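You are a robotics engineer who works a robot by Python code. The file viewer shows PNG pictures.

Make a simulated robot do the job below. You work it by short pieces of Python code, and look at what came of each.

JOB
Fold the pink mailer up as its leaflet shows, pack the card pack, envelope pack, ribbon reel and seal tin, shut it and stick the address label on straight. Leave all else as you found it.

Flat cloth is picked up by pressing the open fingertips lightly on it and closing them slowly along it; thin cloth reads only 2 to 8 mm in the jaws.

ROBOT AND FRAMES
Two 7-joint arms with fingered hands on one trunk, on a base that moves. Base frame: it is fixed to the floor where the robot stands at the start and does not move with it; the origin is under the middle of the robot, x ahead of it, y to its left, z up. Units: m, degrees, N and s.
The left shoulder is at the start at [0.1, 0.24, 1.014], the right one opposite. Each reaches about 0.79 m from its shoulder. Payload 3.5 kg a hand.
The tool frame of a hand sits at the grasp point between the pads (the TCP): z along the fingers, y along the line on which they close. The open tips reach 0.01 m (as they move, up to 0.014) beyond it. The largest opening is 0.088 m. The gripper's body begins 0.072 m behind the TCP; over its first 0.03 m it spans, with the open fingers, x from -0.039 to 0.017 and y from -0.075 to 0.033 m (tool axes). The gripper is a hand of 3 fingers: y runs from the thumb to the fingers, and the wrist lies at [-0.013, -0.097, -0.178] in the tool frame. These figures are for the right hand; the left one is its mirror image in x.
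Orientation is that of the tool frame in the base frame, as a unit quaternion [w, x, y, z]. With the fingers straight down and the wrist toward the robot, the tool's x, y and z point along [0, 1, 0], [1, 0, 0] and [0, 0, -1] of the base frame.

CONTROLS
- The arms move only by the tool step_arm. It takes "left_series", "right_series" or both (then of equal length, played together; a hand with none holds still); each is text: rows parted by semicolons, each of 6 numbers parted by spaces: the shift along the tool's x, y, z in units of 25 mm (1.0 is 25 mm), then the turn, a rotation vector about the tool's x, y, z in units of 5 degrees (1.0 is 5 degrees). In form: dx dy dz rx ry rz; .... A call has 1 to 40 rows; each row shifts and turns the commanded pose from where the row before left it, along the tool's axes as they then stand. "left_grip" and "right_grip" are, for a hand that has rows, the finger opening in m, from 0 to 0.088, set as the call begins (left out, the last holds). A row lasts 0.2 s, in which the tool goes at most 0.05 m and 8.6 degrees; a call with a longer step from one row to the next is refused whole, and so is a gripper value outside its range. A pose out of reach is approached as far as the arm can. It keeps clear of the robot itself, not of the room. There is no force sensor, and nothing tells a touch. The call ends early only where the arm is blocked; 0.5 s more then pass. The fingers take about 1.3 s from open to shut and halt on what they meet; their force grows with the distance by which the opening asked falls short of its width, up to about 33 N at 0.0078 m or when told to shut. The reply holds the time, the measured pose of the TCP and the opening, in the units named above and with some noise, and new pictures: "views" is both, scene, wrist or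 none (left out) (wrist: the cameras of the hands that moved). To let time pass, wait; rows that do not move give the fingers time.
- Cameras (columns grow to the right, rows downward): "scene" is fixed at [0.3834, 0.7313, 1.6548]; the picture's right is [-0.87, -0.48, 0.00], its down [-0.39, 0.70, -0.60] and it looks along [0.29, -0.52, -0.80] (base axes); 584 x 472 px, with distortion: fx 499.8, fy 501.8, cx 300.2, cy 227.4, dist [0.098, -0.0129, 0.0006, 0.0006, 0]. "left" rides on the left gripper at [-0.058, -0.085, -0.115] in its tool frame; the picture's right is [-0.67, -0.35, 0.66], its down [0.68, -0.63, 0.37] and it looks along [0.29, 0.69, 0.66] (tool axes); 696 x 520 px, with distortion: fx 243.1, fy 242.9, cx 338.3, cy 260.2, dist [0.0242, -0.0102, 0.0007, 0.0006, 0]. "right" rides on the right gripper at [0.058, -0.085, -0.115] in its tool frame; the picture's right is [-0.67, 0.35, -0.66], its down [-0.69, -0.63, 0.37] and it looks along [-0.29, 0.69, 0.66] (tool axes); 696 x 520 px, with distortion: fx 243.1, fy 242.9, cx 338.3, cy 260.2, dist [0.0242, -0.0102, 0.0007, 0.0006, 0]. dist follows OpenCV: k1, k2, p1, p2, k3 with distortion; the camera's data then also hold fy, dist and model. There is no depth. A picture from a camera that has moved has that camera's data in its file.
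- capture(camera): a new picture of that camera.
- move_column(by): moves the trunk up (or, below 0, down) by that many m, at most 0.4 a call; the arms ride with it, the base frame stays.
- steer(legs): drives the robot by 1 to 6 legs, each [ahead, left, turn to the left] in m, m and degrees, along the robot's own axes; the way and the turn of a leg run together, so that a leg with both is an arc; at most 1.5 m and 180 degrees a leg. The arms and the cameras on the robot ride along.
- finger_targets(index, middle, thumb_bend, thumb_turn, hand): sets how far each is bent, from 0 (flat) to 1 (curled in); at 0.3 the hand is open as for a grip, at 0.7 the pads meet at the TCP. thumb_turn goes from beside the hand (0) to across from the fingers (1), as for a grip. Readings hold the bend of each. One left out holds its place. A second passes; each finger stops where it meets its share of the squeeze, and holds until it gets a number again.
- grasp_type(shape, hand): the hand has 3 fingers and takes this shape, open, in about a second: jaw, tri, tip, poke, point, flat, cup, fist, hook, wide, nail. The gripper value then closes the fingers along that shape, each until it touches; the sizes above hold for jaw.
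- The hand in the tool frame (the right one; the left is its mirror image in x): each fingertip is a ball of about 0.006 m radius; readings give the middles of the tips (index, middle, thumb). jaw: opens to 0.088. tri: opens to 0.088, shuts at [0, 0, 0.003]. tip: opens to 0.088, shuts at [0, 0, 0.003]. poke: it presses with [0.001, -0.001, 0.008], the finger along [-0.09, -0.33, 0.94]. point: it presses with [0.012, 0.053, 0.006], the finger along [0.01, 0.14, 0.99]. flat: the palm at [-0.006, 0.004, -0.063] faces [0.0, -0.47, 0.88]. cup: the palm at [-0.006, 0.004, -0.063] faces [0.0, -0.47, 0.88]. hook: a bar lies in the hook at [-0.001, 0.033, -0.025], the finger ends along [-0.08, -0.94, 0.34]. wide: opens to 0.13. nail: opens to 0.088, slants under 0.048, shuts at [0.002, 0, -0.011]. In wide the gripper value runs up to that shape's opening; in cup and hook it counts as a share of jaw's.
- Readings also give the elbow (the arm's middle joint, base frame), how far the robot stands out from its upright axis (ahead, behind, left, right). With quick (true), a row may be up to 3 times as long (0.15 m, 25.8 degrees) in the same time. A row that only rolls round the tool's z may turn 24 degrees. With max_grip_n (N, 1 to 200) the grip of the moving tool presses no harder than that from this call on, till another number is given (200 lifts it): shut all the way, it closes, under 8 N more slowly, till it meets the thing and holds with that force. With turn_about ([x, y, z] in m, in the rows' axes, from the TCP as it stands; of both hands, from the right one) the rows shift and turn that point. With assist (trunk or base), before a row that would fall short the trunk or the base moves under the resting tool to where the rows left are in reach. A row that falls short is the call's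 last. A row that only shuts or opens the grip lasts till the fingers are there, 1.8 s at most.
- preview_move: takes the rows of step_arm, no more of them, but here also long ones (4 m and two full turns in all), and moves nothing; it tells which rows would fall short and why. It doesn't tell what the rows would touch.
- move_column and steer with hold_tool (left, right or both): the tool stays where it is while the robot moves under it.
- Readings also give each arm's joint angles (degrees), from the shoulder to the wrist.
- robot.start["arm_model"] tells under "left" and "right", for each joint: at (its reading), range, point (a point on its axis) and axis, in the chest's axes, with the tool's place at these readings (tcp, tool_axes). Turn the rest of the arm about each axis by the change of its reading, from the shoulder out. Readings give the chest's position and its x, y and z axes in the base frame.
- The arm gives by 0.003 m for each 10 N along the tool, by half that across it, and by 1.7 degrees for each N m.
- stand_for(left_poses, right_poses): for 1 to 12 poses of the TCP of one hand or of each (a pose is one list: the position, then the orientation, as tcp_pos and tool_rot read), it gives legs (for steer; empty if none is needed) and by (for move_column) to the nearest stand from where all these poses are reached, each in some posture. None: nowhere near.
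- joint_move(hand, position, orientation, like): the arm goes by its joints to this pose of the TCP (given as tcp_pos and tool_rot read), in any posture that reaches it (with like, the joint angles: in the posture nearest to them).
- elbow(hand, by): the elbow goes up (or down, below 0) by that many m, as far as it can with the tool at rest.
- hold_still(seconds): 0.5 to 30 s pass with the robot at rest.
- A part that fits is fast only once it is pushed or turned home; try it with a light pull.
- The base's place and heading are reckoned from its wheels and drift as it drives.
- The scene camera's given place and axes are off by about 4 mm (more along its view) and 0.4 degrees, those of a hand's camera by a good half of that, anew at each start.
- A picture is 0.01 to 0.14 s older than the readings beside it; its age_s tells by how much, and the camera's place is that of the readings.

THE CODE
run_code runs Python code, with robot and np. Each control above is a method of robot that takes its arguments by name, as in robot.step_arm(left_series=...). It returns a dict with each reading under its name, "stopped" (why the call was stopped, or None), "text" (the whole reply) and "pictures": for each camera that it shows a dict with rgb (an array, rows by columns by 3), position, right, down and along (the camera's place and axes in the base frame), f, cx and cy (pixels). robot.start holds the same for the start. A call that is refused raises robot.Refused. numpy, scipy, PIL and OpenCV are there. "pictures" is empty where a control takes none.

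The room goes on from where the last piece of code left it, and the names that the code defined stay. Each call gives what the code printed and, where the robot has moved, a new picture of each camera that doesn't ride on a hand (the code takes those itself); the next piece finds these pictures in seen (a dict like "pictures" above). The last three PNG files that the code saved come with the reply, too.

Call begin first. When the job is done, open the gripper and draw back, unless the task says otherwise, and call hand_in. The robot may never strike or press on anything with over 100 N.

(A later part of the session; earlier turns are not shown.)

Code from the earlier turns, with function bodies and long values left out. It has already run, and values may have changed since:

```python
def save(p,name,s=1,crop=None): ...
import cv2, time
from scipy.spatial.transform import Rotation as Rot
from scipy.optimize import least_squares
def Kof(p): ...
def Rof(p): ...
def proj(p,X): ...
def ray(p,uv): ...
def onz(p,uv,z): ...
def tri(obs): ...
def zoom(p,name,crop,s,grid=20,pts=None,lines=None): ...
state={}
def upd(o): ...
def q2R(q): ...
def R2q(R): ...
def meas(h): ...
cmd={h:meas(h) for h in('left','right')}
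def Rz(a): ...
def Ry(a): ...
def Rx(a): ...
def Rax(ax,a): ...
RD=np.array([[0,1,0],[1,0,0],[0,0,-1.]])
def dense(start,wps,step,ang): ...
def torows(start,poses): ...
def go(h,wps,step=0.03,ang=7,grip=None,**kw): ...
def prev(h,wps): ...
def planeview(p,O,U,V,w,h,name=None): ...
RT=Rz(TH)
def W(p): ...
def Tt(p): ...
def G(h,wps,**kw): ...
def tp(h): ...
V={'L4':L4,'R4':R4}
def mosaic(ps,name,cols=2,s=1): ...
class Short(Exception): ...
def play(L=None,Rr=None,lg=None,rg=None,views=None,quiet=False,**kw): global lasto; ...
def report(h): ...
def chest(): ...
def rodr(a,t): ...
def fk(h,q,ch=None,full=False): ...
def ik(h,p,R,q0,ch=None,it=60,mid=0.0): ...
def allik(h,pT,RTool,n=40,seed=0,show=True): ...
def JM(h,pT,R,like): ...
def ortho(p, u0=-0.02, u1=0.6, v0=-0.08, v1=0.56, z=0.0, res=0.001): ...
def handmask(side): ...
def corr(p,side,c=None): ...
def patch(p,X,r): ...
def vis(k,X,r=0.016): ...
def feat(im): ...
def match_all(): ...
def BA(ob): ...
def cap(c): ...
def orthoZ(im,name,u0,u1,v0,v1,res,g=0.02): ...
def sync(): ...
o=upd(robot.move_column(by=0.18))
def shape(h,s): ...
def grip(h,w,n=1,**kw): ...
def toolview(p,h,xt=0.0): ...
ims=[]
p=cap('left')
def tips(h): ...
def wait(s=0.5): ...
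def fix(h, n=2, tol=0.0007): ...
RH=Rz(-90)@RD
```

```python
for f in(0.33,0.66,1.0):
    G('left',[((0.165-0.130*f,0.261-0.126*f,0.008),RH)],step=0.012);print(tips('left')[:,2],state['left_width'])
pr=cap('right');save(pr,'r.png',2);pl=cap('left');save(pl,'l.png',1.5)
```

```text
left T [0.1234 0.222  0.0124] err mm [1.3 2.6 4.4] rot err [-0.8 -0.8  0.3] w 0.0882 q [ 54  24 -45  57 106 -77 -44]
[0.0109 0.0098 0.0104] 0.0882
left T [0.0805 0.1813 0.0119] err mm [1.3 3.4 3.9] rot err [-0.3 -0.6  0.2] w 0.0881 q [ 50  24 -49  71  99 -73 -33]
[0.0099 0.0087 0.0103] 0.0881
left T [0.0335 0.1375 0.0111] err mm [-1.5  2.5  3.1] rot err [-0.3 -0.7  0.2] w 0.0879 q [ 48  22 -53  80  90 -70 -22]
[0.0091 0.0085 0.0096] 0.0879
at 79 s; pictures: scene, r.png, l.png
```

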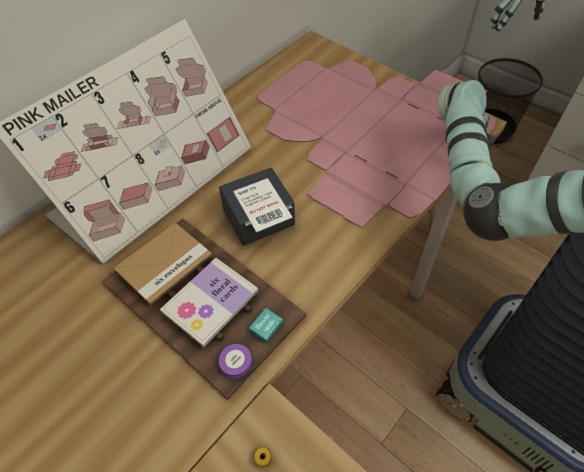

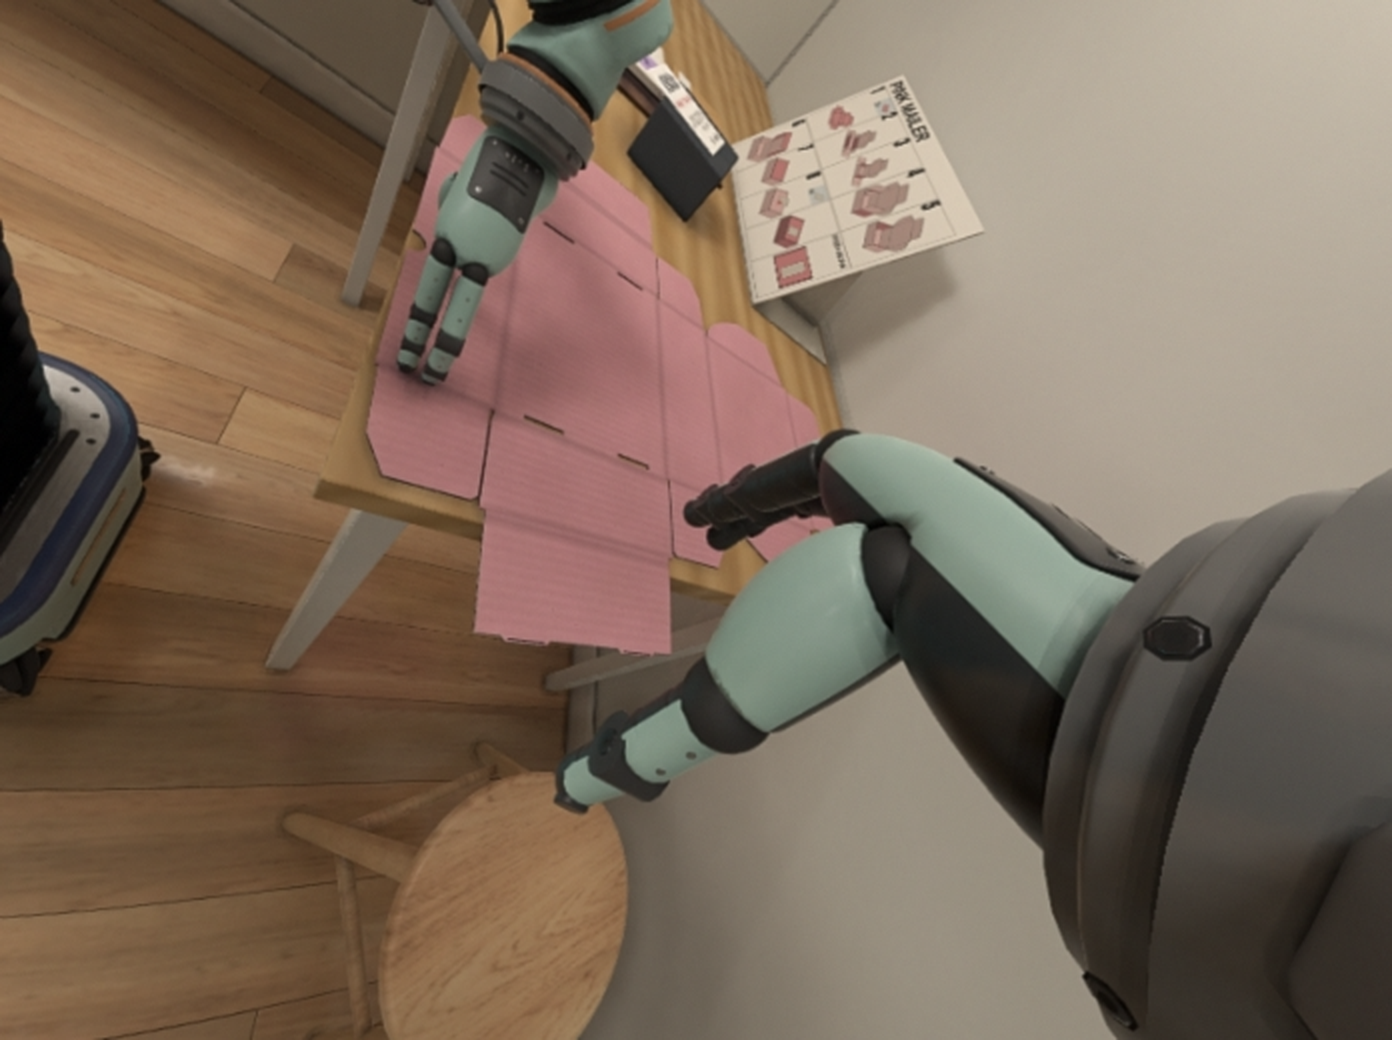

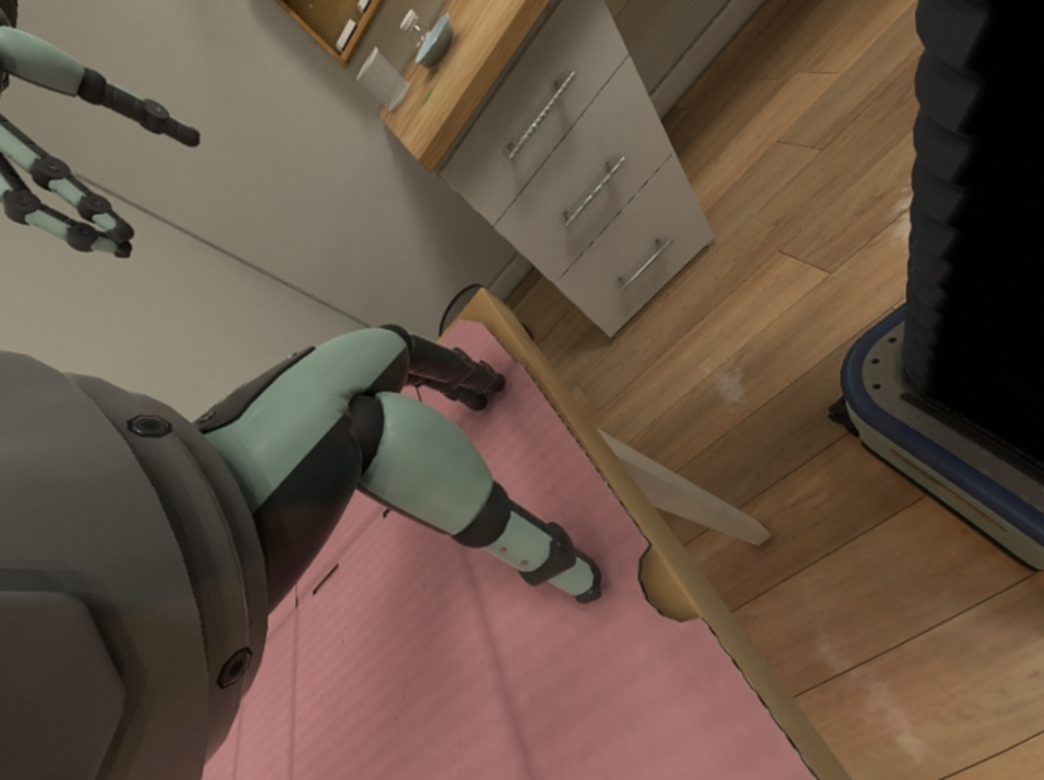

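```python
BX=dict(u=0.195,v=0.2315,yaw=0.0,z=0.0008)
ANG={k:0.0 for k in 'F B FL FR BL BR SL SR RL RR lid WL WR flap'.split()}
def Hm(R=np.eye(3),t=(0,0,0)):
    M=np.eye(4);M[:3,:3]=R;M[:3,3]=t;return M
def child(P,o,d,a):
    # panel frame: x outward from the hinge, y along the hinge, z inner normal; a>0 folds toward the inner side
    return P@Hm(Rz(d),np.r_[o,0]/1000)@Hm(Ry(-a))
def frames(bx=None,A=None):
    bx=bx or BX;A=A or ANG
    F={'floor':Hm(Rz(bx['yaw']),(bx['u'],bx['v'],bx['z']))};f=F['floor']
    F['F']=child(f,(-79.5,0),180,A['F']);F['B']=child(f,(79.5,0),0,A['B'])
    F['FL']=child(F['F'],(0,-118.5),-90,A['FL']);F['FR']=child(F['F'],(0,118.5),90,A['FR'])
    F['BL']=child(F['B'],(0,118.5),90,A['BL']);F['BR']=child(F['B'],(0,-118.5),-90,A['BR'])
    for s,g in(('L',1),('R',-1)):
        F['S'+s]=child(f,(0,121*g),90*g,A['S'+s]);F['sp'+s]=child(F['S'+s],(76,0),0,A['R'+s]/2);F['R'+s]=child(F['sp'+s],(6,0),0,A['R'+s]/2)
    F['lid']=child(F['B'],(75,0),0,A['lid']);F['flap']=child(F['lid'],(155,0),0,A['flap'])
    F['WL']=child(F['lid'],(0,110.5),90,A['WL']);F['WR']=child(F['lid'],(0,-110.5),-90,A['WR'])
    return F
tab=np.array([(0,2.5),(72,2.5),(75,6),(75,56),(50,69),(0,73)]);wing=np.array([(0,1.5),(13,5),(28,14),(42,30),(66,66),(66,126),(0,148)])
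rect=lambda a,b,c,d:np.array([(a,c),(b,c),(b,d),(a,d)])
roll=np.array([(0,-76.5),(73.5,-74),(73.5,74),(0,76.5)])
POLY={'floor':rect(-79.5,79.5,-121,121),'F':np.array([(0,-118.5),(74.5,-118.5),(74.5,-11),(63.5,0),(74.5,11),(74.5,118.5),(0,118.5)]),'B':rect(0,75,-118.5,118.5),
'FL':tab,'FR':tab*[1,-1],'BL':tab*[1,-1],'BR':tab,'SL':rect(0,76,-81,81),'SR':rect(0,76,-81,81),'RL':roll,'RR':roll,'lid':rect(0,155,-110.5,110.5),
'flap':np.array([(0,-105),(52,-105),(64,-100),(69,-88),(69,88),(64,100),(52,105),(0,105)]),'WL':wing*[1,-1],'WR':wing}
def PP(k,xy,off=0,F=None):
    F=F or frames();xy=np.atleast_2d(np.array(xy,float));X=np.c_[xy,np.full(len(xy),off)]/1000
    return X@F[k][:3,:3].T+F[k][:3,3]
def boxlines(keys=None):
    F=frames();L=[W(PP(k,np.r_[P,P[:1]],F=F)) for k,P in POLY.items() if keys is None or k in keys]
    for a in(-42,42):
        for b in(-115,115):
            P=rect(a-16.5,a+16.5,b-2.5,b+2.5);L.append(W(PP('floor',np.r_[P,P[:1]],F=F)))
    return L
def ov(p,name,crop=None,s=2,keys=None,grid=20,pts=None):
    crop=crop or (0,0,p['rgb'].shape[1],p['rgb'].shape[0])
    L=[l for l in boxlines(keys) if ((l-p['position'])@p['along']/np.linalg.norm(l-p['position'],axis=1)).min()>0.42]
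    zoom(p,name,crop,s,grid=grid,lines=L,pts=None if pts is None else W(pts))
def fit(obs,free,prior=None):
    # obs: (picture, panel, xy in mm, pixel)
    def res(x):
        bx=dict(BX);A=dict(ANG)
        for k,v in zip(free,x):
            if k in bx: bx[k]=v/1000 if k in'uvz' else v
            else: A[k]=v
        F=frames(bx,A);return np.concatenate([proj(p,W(PP(k,xy,F=F)))[0]-uv for p,k,xy,uv in obs])
    x0=[(BX[k]*1000 if k in'uvz' else BX[k]) if k in BX else ANG[k] for k in free]
    s=least_squares(res,x0)
    for k,v in zip(free,s.x):
        if k in BX: BX[k]=float(v/1000 if k in'uvz' else v)
        else: ANG[k]=float(v)
    print(dict(zip(free,np.round(s.x,1).tolist())),'res',np.round(s.fun,1))
fit([(pr,'floor',(-42,-115),(272,212)),(pr,'floor',(42,-115),(316.5,230.5)),(pr,'floor',(-42,115),(279.5,116)),(pr,'floor',(42,115),(314.5,140))],['u','v','yaw'])
def BP(x,y,z): return PP('floor',(x,y))[0]*[1,1,0]+[0,0,z/1000]
G('left',[(Tt(cmd['left'][0])+[0,0,0.02],RH),(BP(-30,30,28),RH)])
wait();report('left')
p0=BP(-30,30,0)
for z in(0.014,0.010,0.007,0.004):
    G('left',[(p0+[0,0,z],RH)]);print(z,state['left_bend'],tips('left')[:,2],state['left_width'])
G('left',[(p0+[-0.025,-0.025,0.004],RH)],step=0.006);print(tips('left')[:,2],state['left_width'])
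pr=cap('right');ov(pr,'r.png',(120,20,480,360),3.5)
```

```text
{'u': 166.2, 'v': 209.8, 'yaw': 2.1} res [ 0.1  0.1 -0.1 -0.3 -0.1  0.   0.1  0.2]
left T [0.1341 0.2397 0.0248] err mm [-1.   0.9 -3.2] rot err [-0.2 -0.3  0. ] w 0.088 q [ 55  25 -44  56 109 -80 -45]
left T [0.1338 0.2394 0.0248] err mm [-1.3  0.7 -3.2] rot err [-0.2 -0.3 -0.2] w 0.088 q [ 55  25 -44  56 109 -80 -44]
left T [0.1337 0.2401 0.0136] err mm [-1.5  1.4 -0.4] rot err [-0.3 -0.4  0. ] w 0.088 q [ 55  24 -44  54 108 -79 -47]
0.014 [0.3, 0.3, 0.3, 0.97] [0.0116 0.0098 0.012 ] 0.088
left T [0.1342 0.2401 0.0112] err mm [-1.   1.4  1.2] rot err [-0.6 -0.4 -0.1] w 0.0867 q [ 55  24 -44  52 108 -79 -48]
0.01 [0.3, 0.3, 0.3, 0.97] [0.0095 0.0098 0.0093] 0.0867
left T [0.1344 0.2399 0.0116] err mm [-0.7  1.2  4.6] rot err [-1.2 -0.7 -0.2] w 0.088 q [ 55  23 -43  52 109 -79 -49]
0.007 [0.3, 0.3, 0.29, 0.97] [0.0104 0.01   0.0092] 0.088
left T [0.1338 0.2406 0.0103] err mm [-1.4  1.9  6.3] rot err [-1.5 -0.7 -0.2] w 0.0871 q [ 55  23 -43  51 109 -79 -50]
0.004 [0.3, 0.3, 0.29, 0.97] [0.0094 0.009  0.0076] 0.0871
left T [0.1111 0.2171 0.0107] err mm [1.  3.4 6.7] rot err [-1.2 -0.9  0.3] w 0.08 q [ 52  24 -45  62 104 -76 -42]
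[0.0094 0.0113 0.0089] 0.08
at 89 s; pictures: scene, r.png
```

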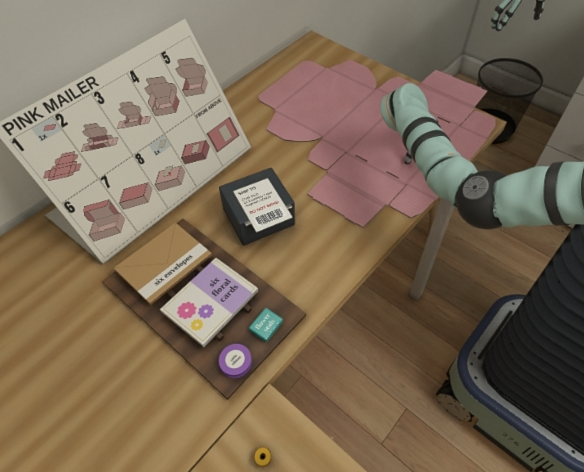

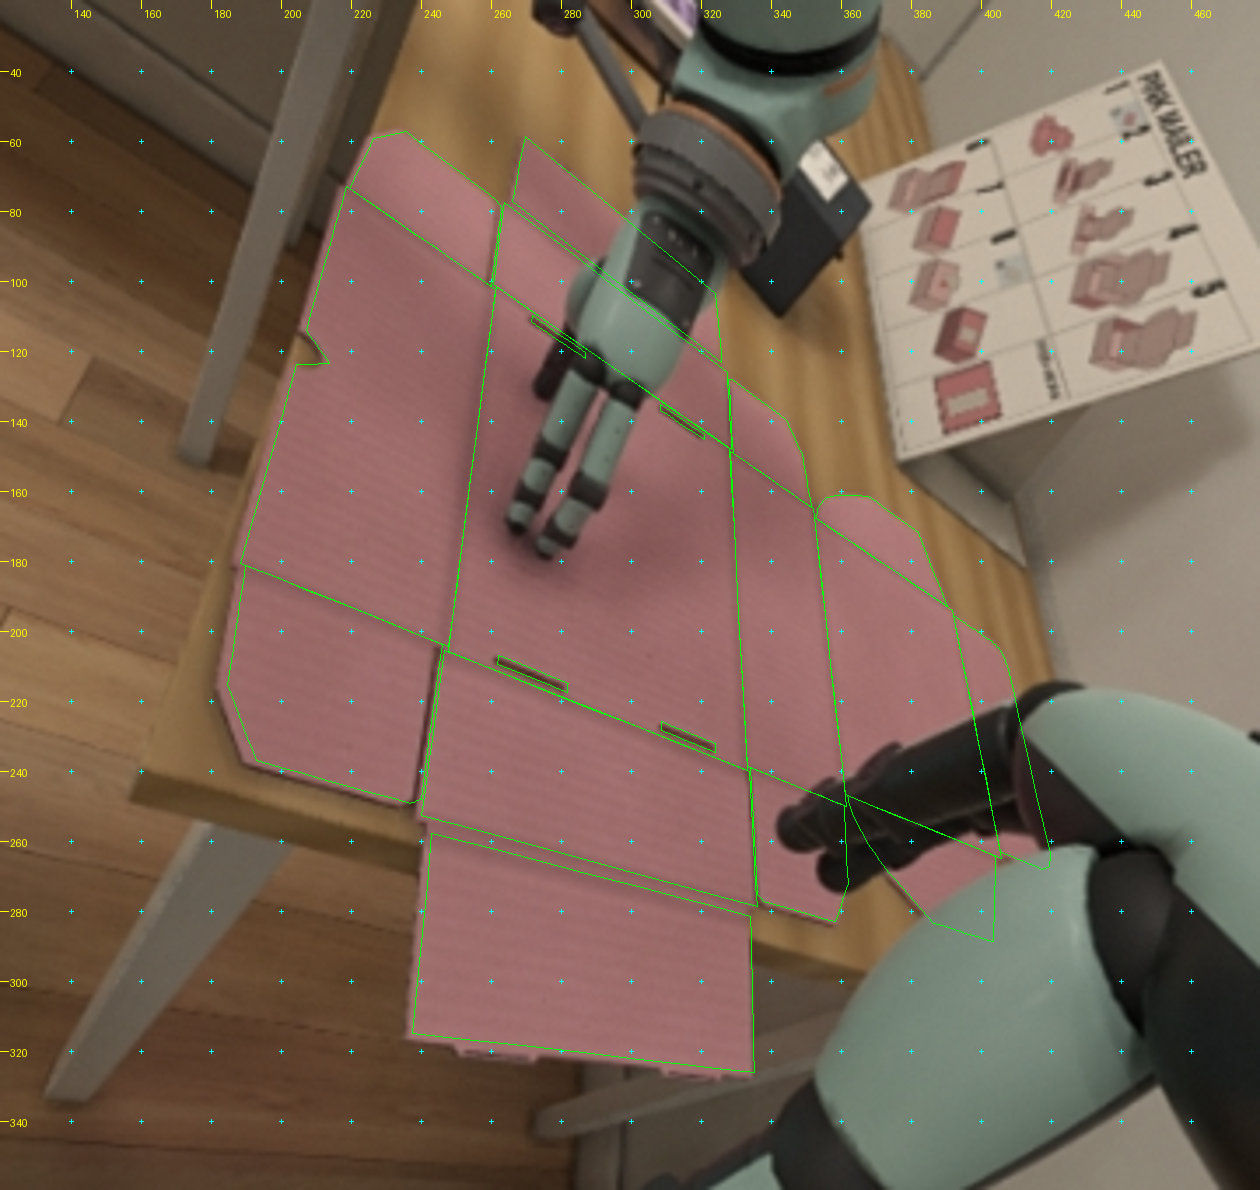

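```python
print(state['left_bend'],state['left_fingertips'])
p0=np.array([0.135,0.24,0])
G('left',[(Tt(cmd['left'][0])+[0,0,0.02],RH),(p0+[0,0,0.024],RH),(p0+[0,0,0.007],RH)]);print(tips('left')[:,2],state['left_width'],state['left_fingertips'])
G('left',[(p0+[0,-0.03,0.007],RH)],step=0.006);print(tips('left')[:,2],state['left_width'],state['left_fingertips'])
pr=cap('right');ov(pr,'r.png',(120,20,480,360),3.5)
```

```text
[0.3, 0.27, 0.38, 0.98] [[-0.0057, 0.0494, 0.0022], [0.0097, 0.055, 0.0007], [-0.0001, -0.0505, 0.0008]]
left T [0.1349 0.2422 0.0106] err mm [-0.1  2.2  3.6] rot err [-0.8 -0.5 -0.1] w 0.0871 q [ 55  24 -43  52 108 -79 -48]
[0.009  0.0078 0.0091] 0.0871 [[-0.0057, 0.0494, 0.0022], [0.0094, 0.0503, 0.0035], [0.0001, -0.051, 0.0008]]
left T [0.1357 0.2129 0.0108] err mm [0.7 2.9 3.8] rot err [-1.1 -0.7  0. ] w 0.088 q [ 56  20 -44  50 107 -77 -48]
[0.0095 0.0089 0.009 ] 0.088 [[-0.0057, 0.0494, 0.0022], [0.0094, 0.052, 0.003], [0.0001, -0.051, 0.0008]]
at 94 s; pictures: scene, r.png
```

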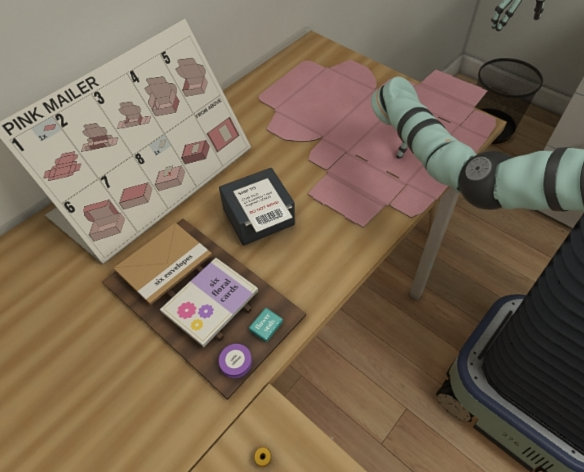

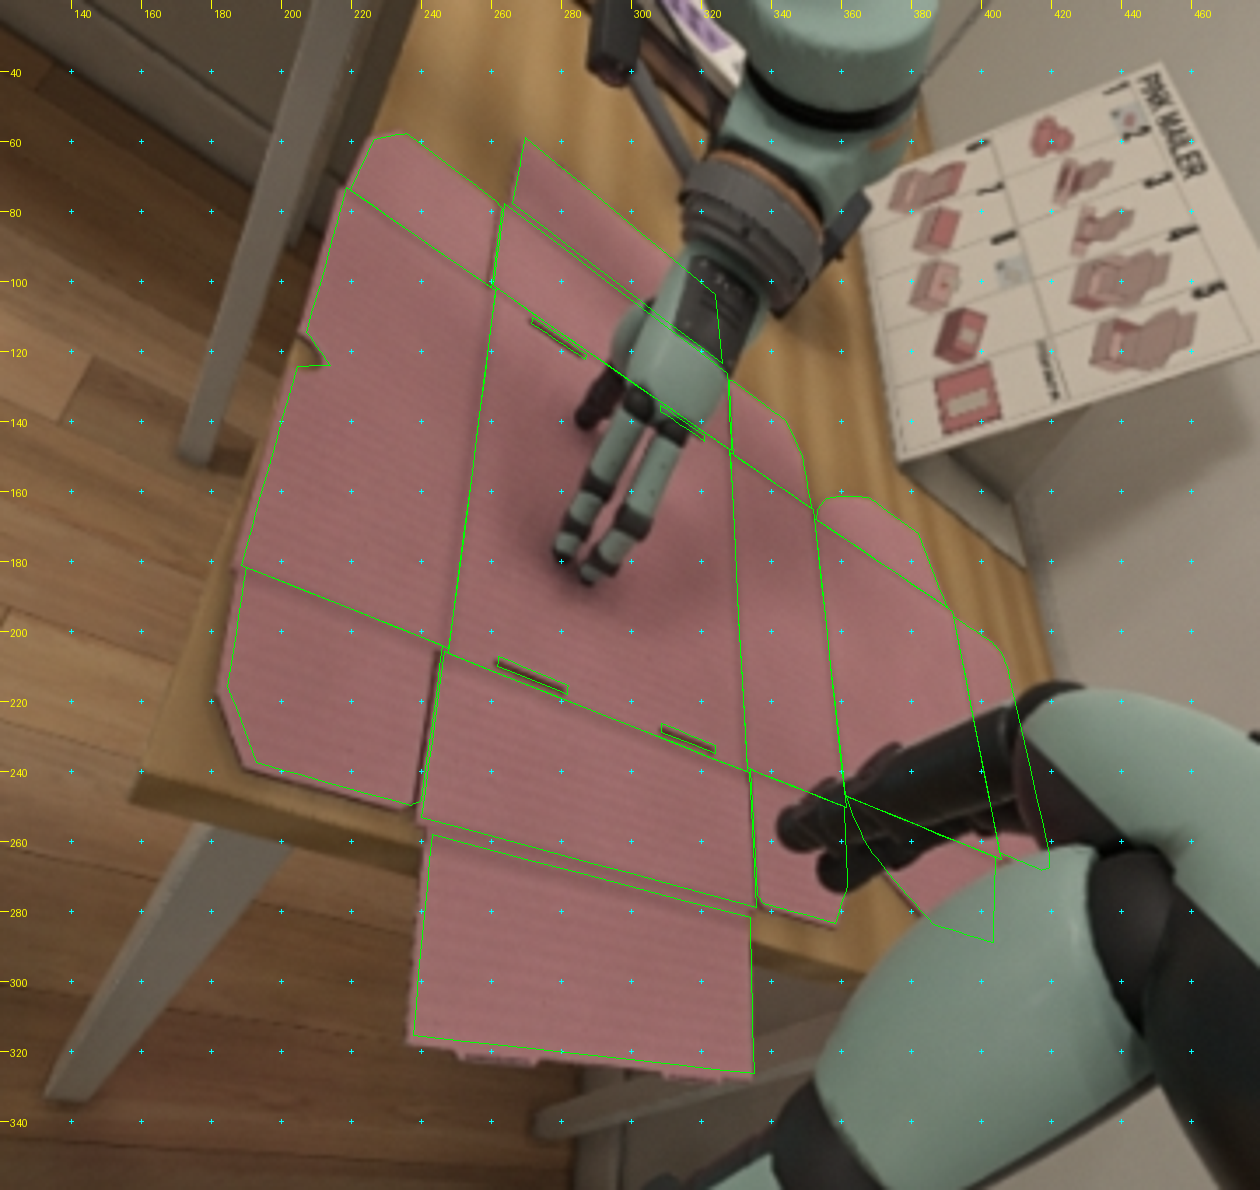

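```python
G('left',[(Tt(cmd['left'][0])+[0,0,0.025],RH)])
shape('left','wide');grip('left',0.13,3);print(state['left_bend'],state['left_fingertips'])
p0=np.array([0.15,0.22,0])
G('left',[(p0+[0,0,0.02],RH)]);print(tips('left'))
z=0.02-(tips('left')[:,2].min()-0.012)
for dz in(0,0.003,0.006,0.008):
    G('left',[(p0+[0,0,z-dz],RH)]);print(tips('left')[:,2],state['left_width'])
pr=cap('right');ov(pr,'r.png',(120,20,480,360),3.5);save(cap('left'),'l.png',1.5)
```

```text
left T [0.1349 0.2129 0.0317] err mm [-0.1  2.9 -0.3] rot err [-0.2 -0.5 -0.1] w 0.0822 q [ 57  22 -44  55 107 -80 -42]
wide [0.14, 0.17, 0.0, 1.0] [[-0.0049, 0.0703, -0.0112], [0.0103, 0.069, -0.0097], [0.0012, -0.07, -0.0114]]
left T [0.135  0.2126 0.0316] err mm [ 0.   2.6 -0.4] rot err [-0.2 -0.4  0. ] w 0.1296 q [ 57  22 -44  55 107 -80 -42]
[0.13, 0.15, 0.0, 1.0] [[-0.0052, 0.0706, -0.0113], [0.0106, 0.0709, -0.0112], [-0.0007, -0.0711, -0.0132]]
left T [0.1507 0.223  0.0201] err mm [0.7 3.  0.1] rot err [-0.3 -0.4  0. ] w 0.1296 q [ 59  20 -43  46 108 -80 -49]
[[0.1455 0.1524 0.0317]
 [0.1613 0.1521 0.0317]
 [0.15   0.2941 0.0329]]
left T [0.1494 0.2236 0.001 ] err mm [-0.6  3.6  0.7] rot err [-0.3 -0.4  0. ] w 0.1296 q [ 59  17 -42  40 108 -78 -54]
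[0.0126 0.0126 0.0138] 0.1296
left T [ 0.1495  0.2223 -0.0021] err mm [-0.5  2.3  0.6] rot err [-0.2 -0.5 -0.1] w 0.1297 q [ 59  17 -42  39 107 -78 -54]
[0.0094 0.0094 0.0109] 0.1297
left T [ 0.1497  0.2218 -0.0041] err mm [-0.3  1.8  1.6] rot err [-0.5 -0.4  0.1] w 0.1297 q [ 59  16 -42  38 108 -78 -55]
[0.0078 0.0083 0.0084] 0.1297
left T [ 0.1496  0.2222 -0.0046] err mm [-0.4  2.2  3.1] rot err [-0.6 -0.5  0. ] w 0.1297 q [ 59  16 -41  38 108 -78 -56]
[0.009  0.008  0.0078] 0.1297
at 104 s; pictures: scene, r.png, l.png
```

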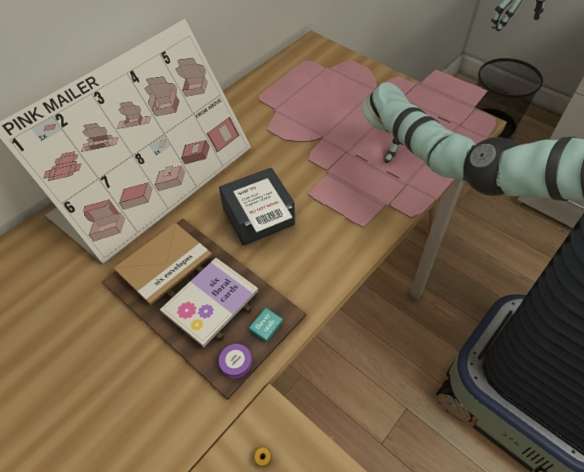

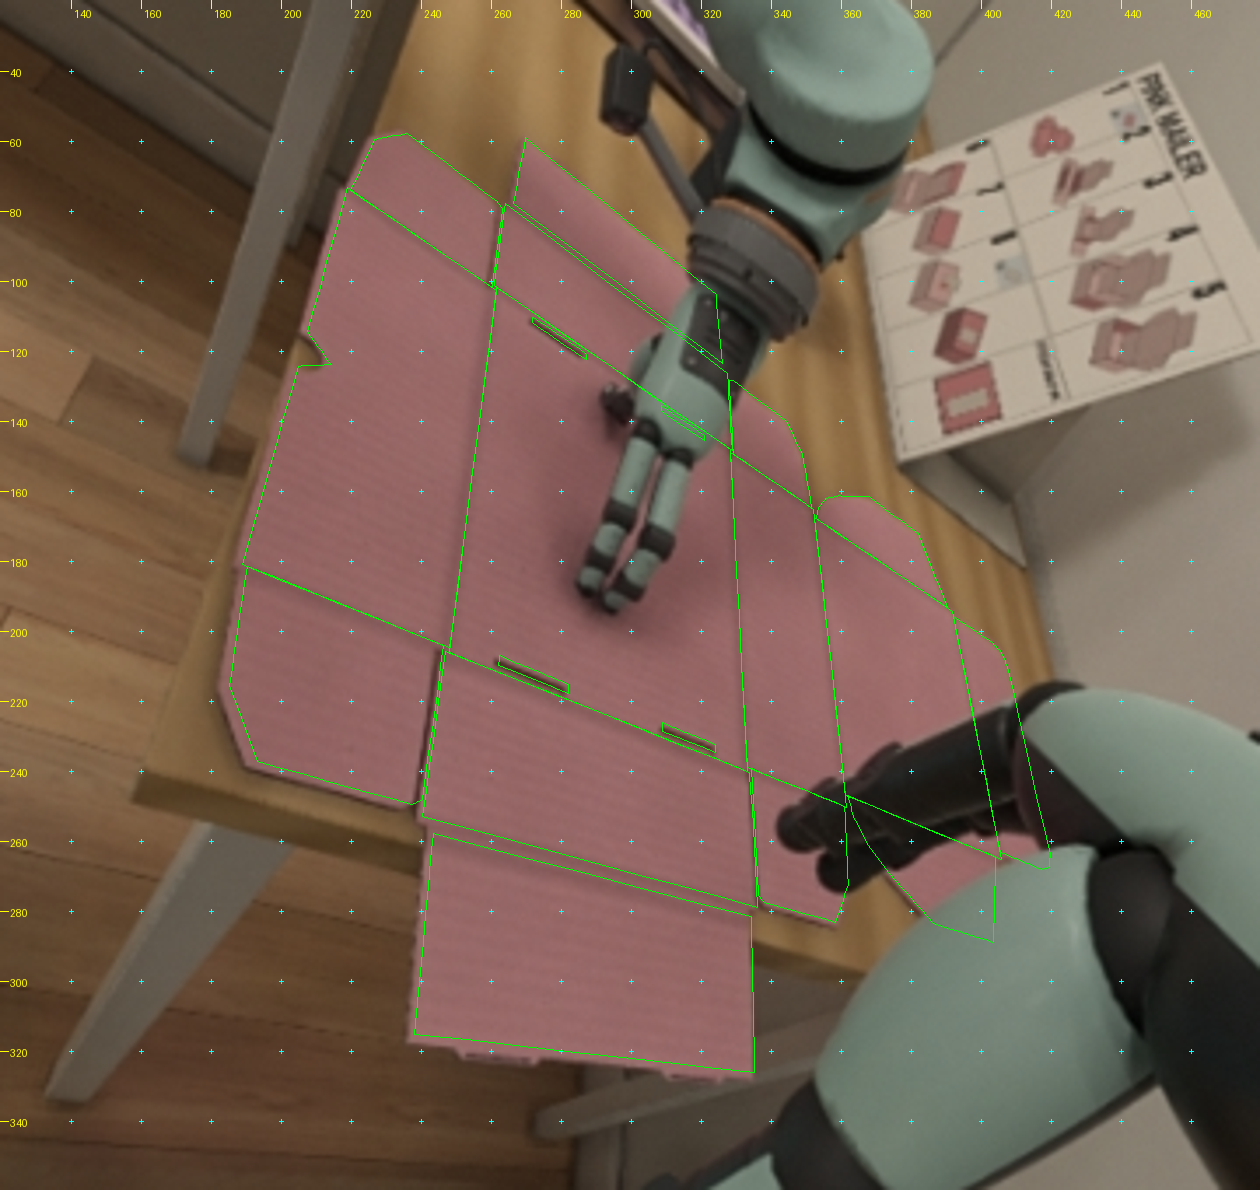

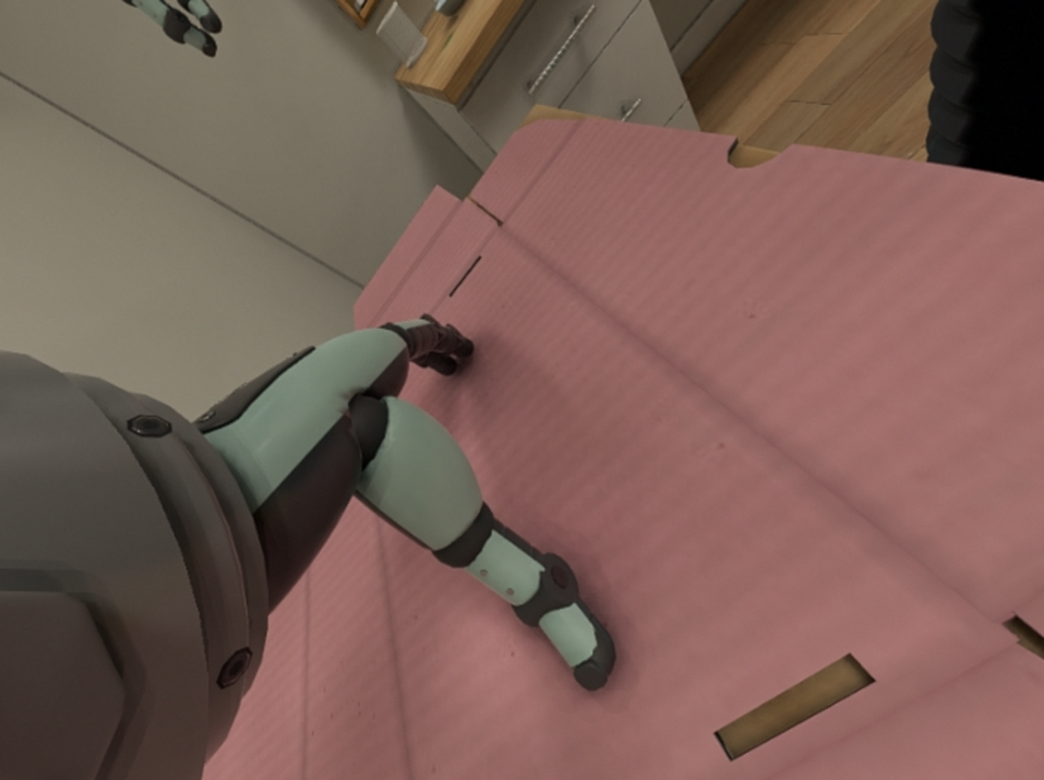

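```python
def rel(h,d,R=None,**kw):
    p,Rc=cmd[h]; return go(h,[(p+RT@np.array(d,float),Rc if R is None else RT@R@RT.T@Rc)],**kw)
rel('left',(-0.028,-0.028,-0.001),step=0.006);print(tips('left')[:,2],state['left_width'])
pr=cap('right');ov(pr,'r.png',(120,20,480,400),3)
```

```text
left T [ 0.1245  0.1939 -0.0043] err mm [2.5 1.9 4.4] rot err [-0.9 -0.5  0.1] w 0.1297 q [ 56  19 -47  51 105 -73 -47]
[0.0096 0.0082 0.0073] 0.1297
at 109 s; pictures: scene, r.png
```

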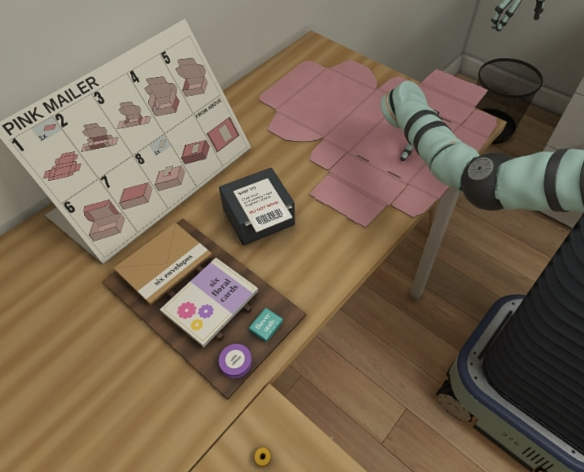

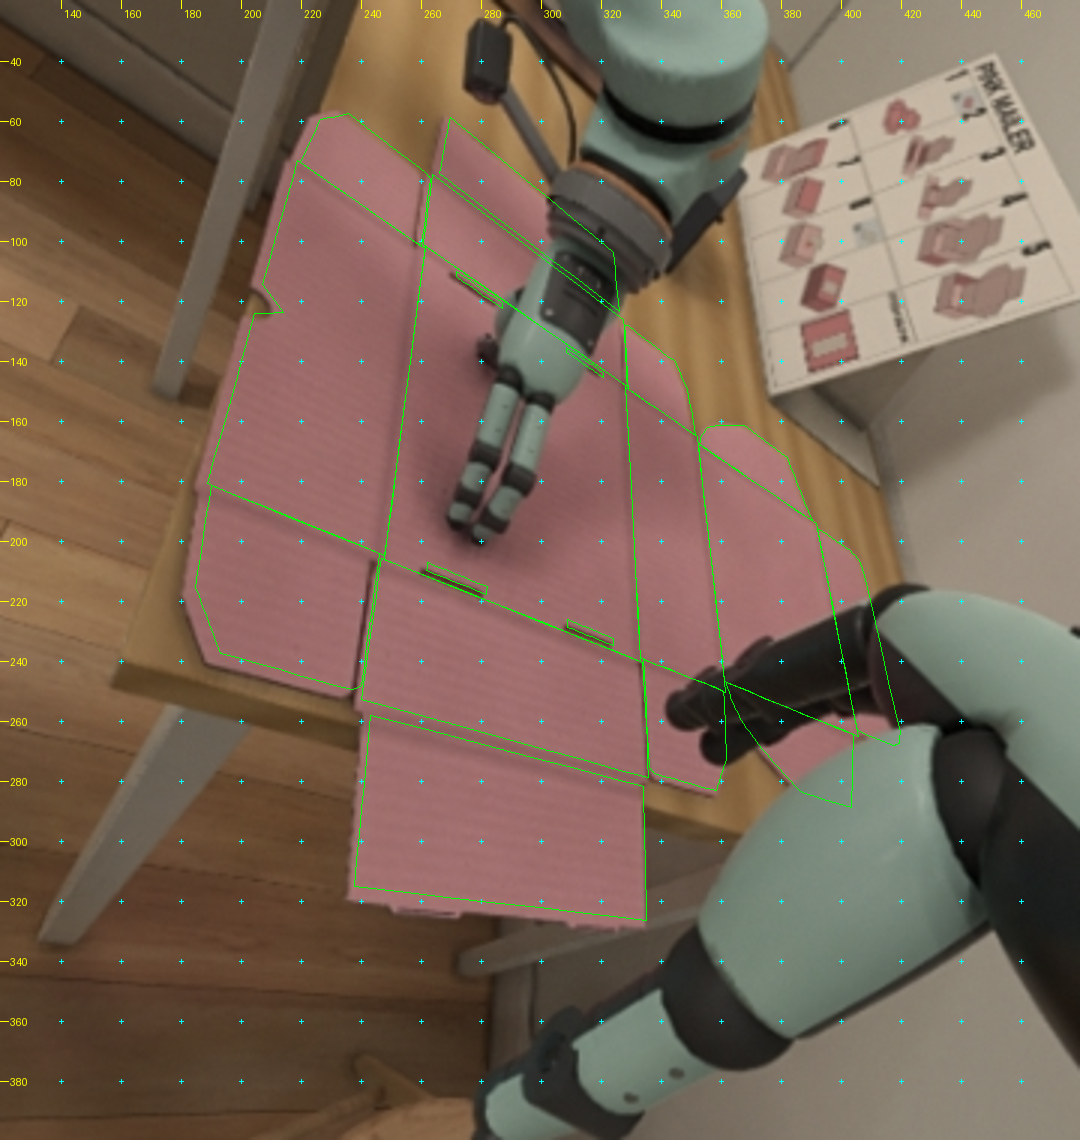

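```python
rel('left',(0,0,0.03));G('left',[((0.14,0.36,0.16),Rz(-80)@RD)])
shape('left','jaw')
o=upd(robot.move_column(by=-0.10,hold_tool='both'));print(o['text'][-500:]);report('left');report('right');sync()
for h in cmd: print(h,tp(h)[0],'shoulder',Tt(fk(h,state[h+'_joint angles'],full=True)[2][1]))
RP=Rz(30)@Ry(-90)@RD
allik('right',(0.105,-0.045,0),RP);print();allik('right',(0.005,-0.145,0),RP)
def PV(h,wps): return prev(h,[(W(p),RT@R) for p,R in wps])
PV('right',[((0.04,-0.16,0.08),Rz(30)@Ry(-60)@RD),((0.04,-0.09,0.0),RP),((0.105,-0.045,0),RP),((0.005,-0.145,0),RP)])
pl=cap('left');ov(pl,'l.png')
```

```text
left T [0.119  0.195  0.0215] err mm [-3.   3.   0.2] rot err [-0.1 -0.4 -0.1] w 0.1297 q [ 56  22 -48  59 105 -76 -40]
left T [0.1373 0.3608 0.16  ] err mm [-2.7  0.8  0. ] rot err [-0.2 -0.2 -0.1] w 0.1297 q [ 57  49 -39  76 123 -89 -27]
jaw [0.3, 0.29, 0.27, 0.99] [[-0.0052, 0.0491, 0.0028], [0.0089, 0.052, 0.003], [-0.0008, -0.0509, 0.0012]]
d: [0.31, 0.3, 0.35, 0.97]
right_fingertips: [[0.0047, 0.0479, 0.0032], [-0.0088, 0.0501, 0.0041], [-0.0001, -0.0496, 0.0014]]
right_joint angles: [70.5, 85.1, -49.7, 104.6, 131.6, -71.3, -6.8]
right_elbow: [0.1547, -0.6343, 1.1462]
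trunk travel left (down, up): [-0.194, 0.261]
robot x, y, heading: [0.0359, -0.0971, -11.8]
stands out: [0.594, 0.263, 0.517, 0.57]
chest position: [0.0641, -0.1032, 1.1153]
chest axes: [[0.9623, -0.2009, -0.1831], [0.2044, 0.9789, 0.0003], [0.1792, -0.0377, 0.9831]]
left T [0.1365 0.3618 0.1603] err mm [-3.5  1.8  0.3] rot err [-0.2 -0.2 -0.1] w 0.0821 q [ 69  61 -37  89 133 -96 -12]
right T [ 0.0991 -0.1023  0.1738] err mm [-0.9 -2.3  3.8] rot err [ 0.1 -0.2  0.1] w 0.081 q [ 70  85 -50 105 132 -71  -7]
left [0.1365 0.3618 0.1603] shoulder [-0.3247  0.3963  0.298 ]
right [ 0.0991 -0.1023  0.1738] shoulder [-0.326  -0.0768  0.2978]
[ 11  24 -15  78 -11  66   3] elbow [-0.31 -0.19  0.01] margin 46
[ 28  47 -58  79  31  85 -33] elbow [-0.23 -0.27  0.08] margin 65
[ 19 -14  40  79 145 -90 -94] elbow [-0.28 -0.02 -0.  ] margin 8
[  18   38  -37   78 -124  -73 -157] elbow [-0.27 -0.24  0.04] margin 14
[ 10   7   7  78 -46  69  23] elbow [-0.32 -0.12 -0.01] margin 29

[ -6  31  -5  86 -16  77   8] elbow [-0.4  -0.23  0.03] margin 54
[   8   -9   48   87  157 -103  -76] elbow [-0.34 -0.05 -0.01] margin 7
[ 12  61 -54  88  22 100 -34] elbow [-0.31 -0.33  0.12] margin 56
[   0   50  -31   87 -120  -86 -146] elbow [-0.36 -0.3   0.08] margin 25
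[ -5  14  14  87 -45  80  27] elbow [-0.4  -0.16  0.  ] margin 36
every row is in reach
right fingertips at the last pose, as now bent (base frame): [[0.382, -0.475, 0.867], [0.387, -0.488, 0.869], [0.381, -0.48, 0.769]]
at 120 s; pictures: scene, l.png
```

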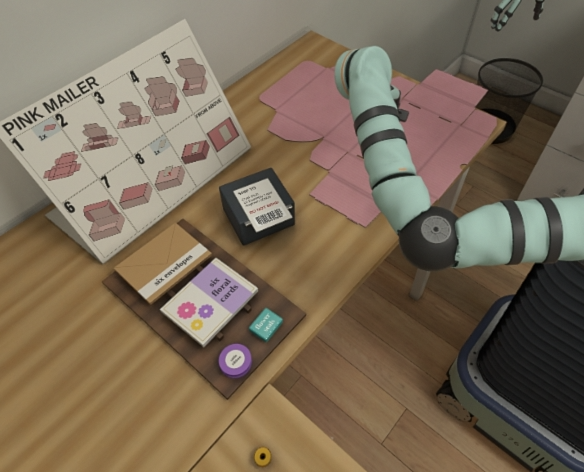

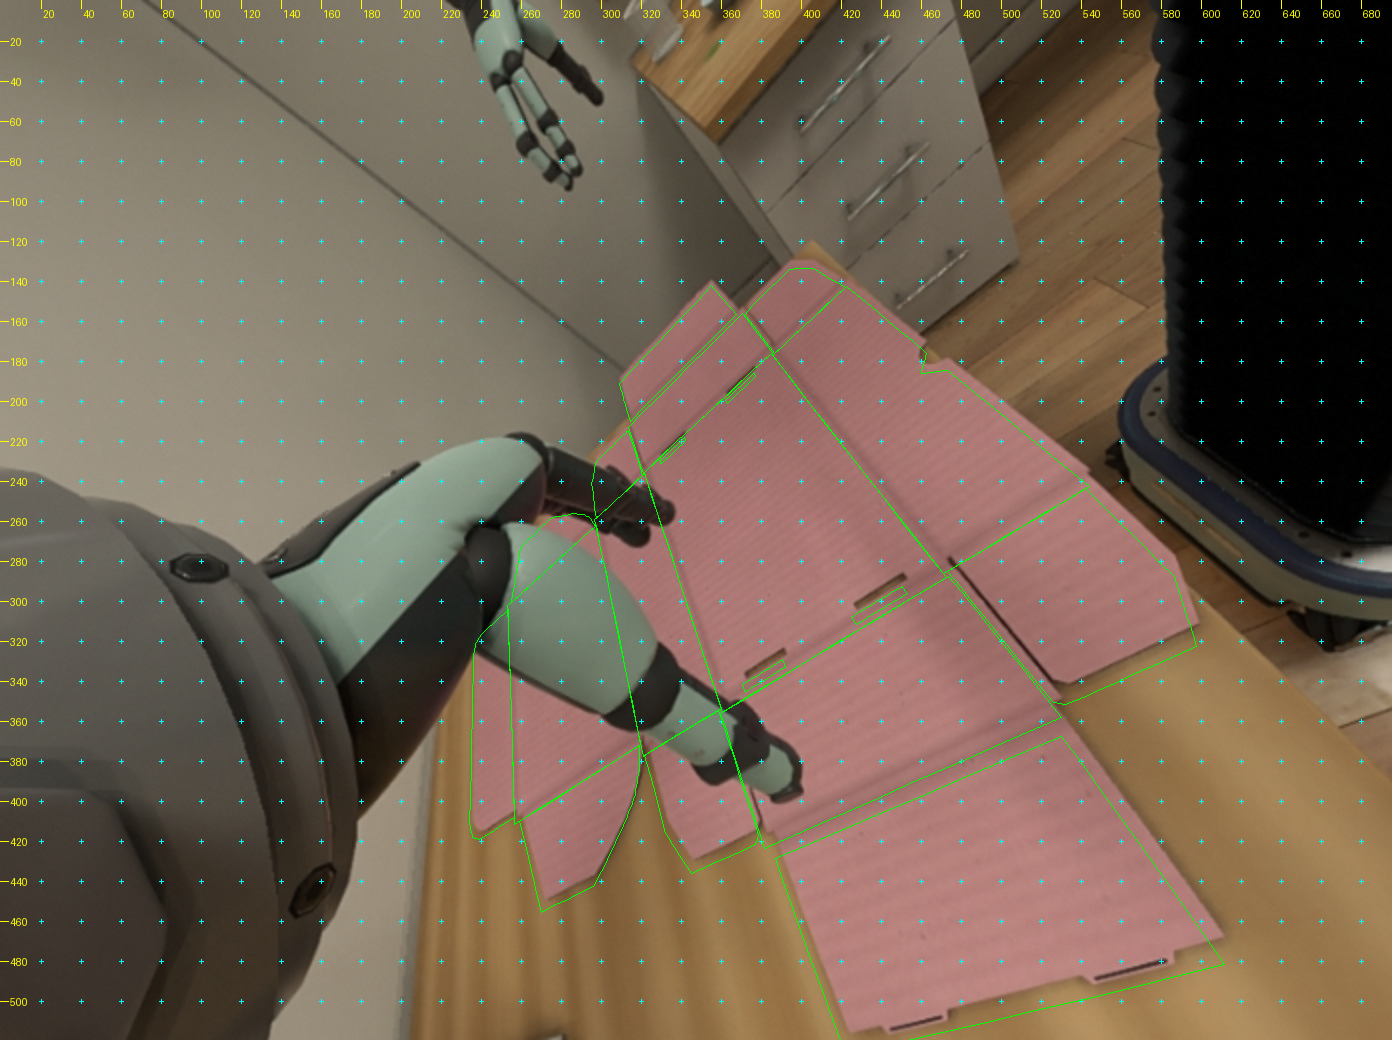

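```python
fit([(pl,'floor',(-42,115),(439.5,295)),(pl,'floor',(42,115),(382,331.5)),(pl,'floor',(-42,-115),(370,190)),(pl,'floor',(42,-115),(335,222.5))],['u','v','yaw'])
X,e=tri([(corr(V['R4'],'R'),(296,357)),(corr(V['R6'],'R'),(283,450))]);print('stool',Tt(X),e)
print(PP('RR',POLY['RR']))
G('right',[((0.04,-0.16,0.12),Rz(30)@Ry(-40)@RD)],grip=0.06)
G('right',[((0.03,-0.13,0.06),Rz(30)@Ry(-70)@RD)])
G('right',[((0.035,-0.085,0.0),RP)]);fix('right')
print(state['right_fingertips'],Tt(state['right_elbow']))
pr=cap('right');ov(pr,'r.png');pl=cap('left');ov(pl,'l.png',(240,0,520,260),4)
```

```text
{'u': 162.8, 'v': 203.2, 'yaw': 2.7} res [-0.3  0.1  0.4 -0.2 -0.6  0.6  1.  -0.4]
stool [ 0.424  -0.3988 -0.6276] [array([ 0.1, -0.1]), array([-0.1, -0. ])]
[[ 0.0959 -0.0032  0.0008]
 [ 0.1018 -0.0765  0.0008]
 [ 0.2496 -0.0696  0.0008]
 [ 0.2487  0.004   0.0008]]
right T [ 0.0387 -0.1611  0.12  ] err mm [-1.3 -1.1  0. ] rot err [0.1 0.1 0. ] w 0.0581 q [-21  84  12 127 157   0 -81]
right T [ 0.0296 -0.129   0.0609] err mm [-0.4  1.   0.9] rot err [-0.4  0.2 -0.1] w 0.0581 q [-10  22  14 114 145 -42 -90]
right T [ 0.033  -0.086  -0.0019] err mm [-2.  -1.  -1.9] rot err [0.1 0.4 0.2] w 0.0581 q [   0    0   20   88  164  -80 -102]
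right T [ 0.0354 -0.0856  0.0004] err mm [ 0.4 -0.6  0.4] rot err [-0.  -0.3  0.2] w 0.0581 q [   1    0   20   88  165  -80 -102]
[[0.0051, 0.0354, 0.0039], [-0.009, 0.0359, 0.0033], [0.0002, -0.0362, 0.0024]] [-0.3682 -0.0885 -0.0109]
at 129 s; pictures: scene, r.png, l.png
```

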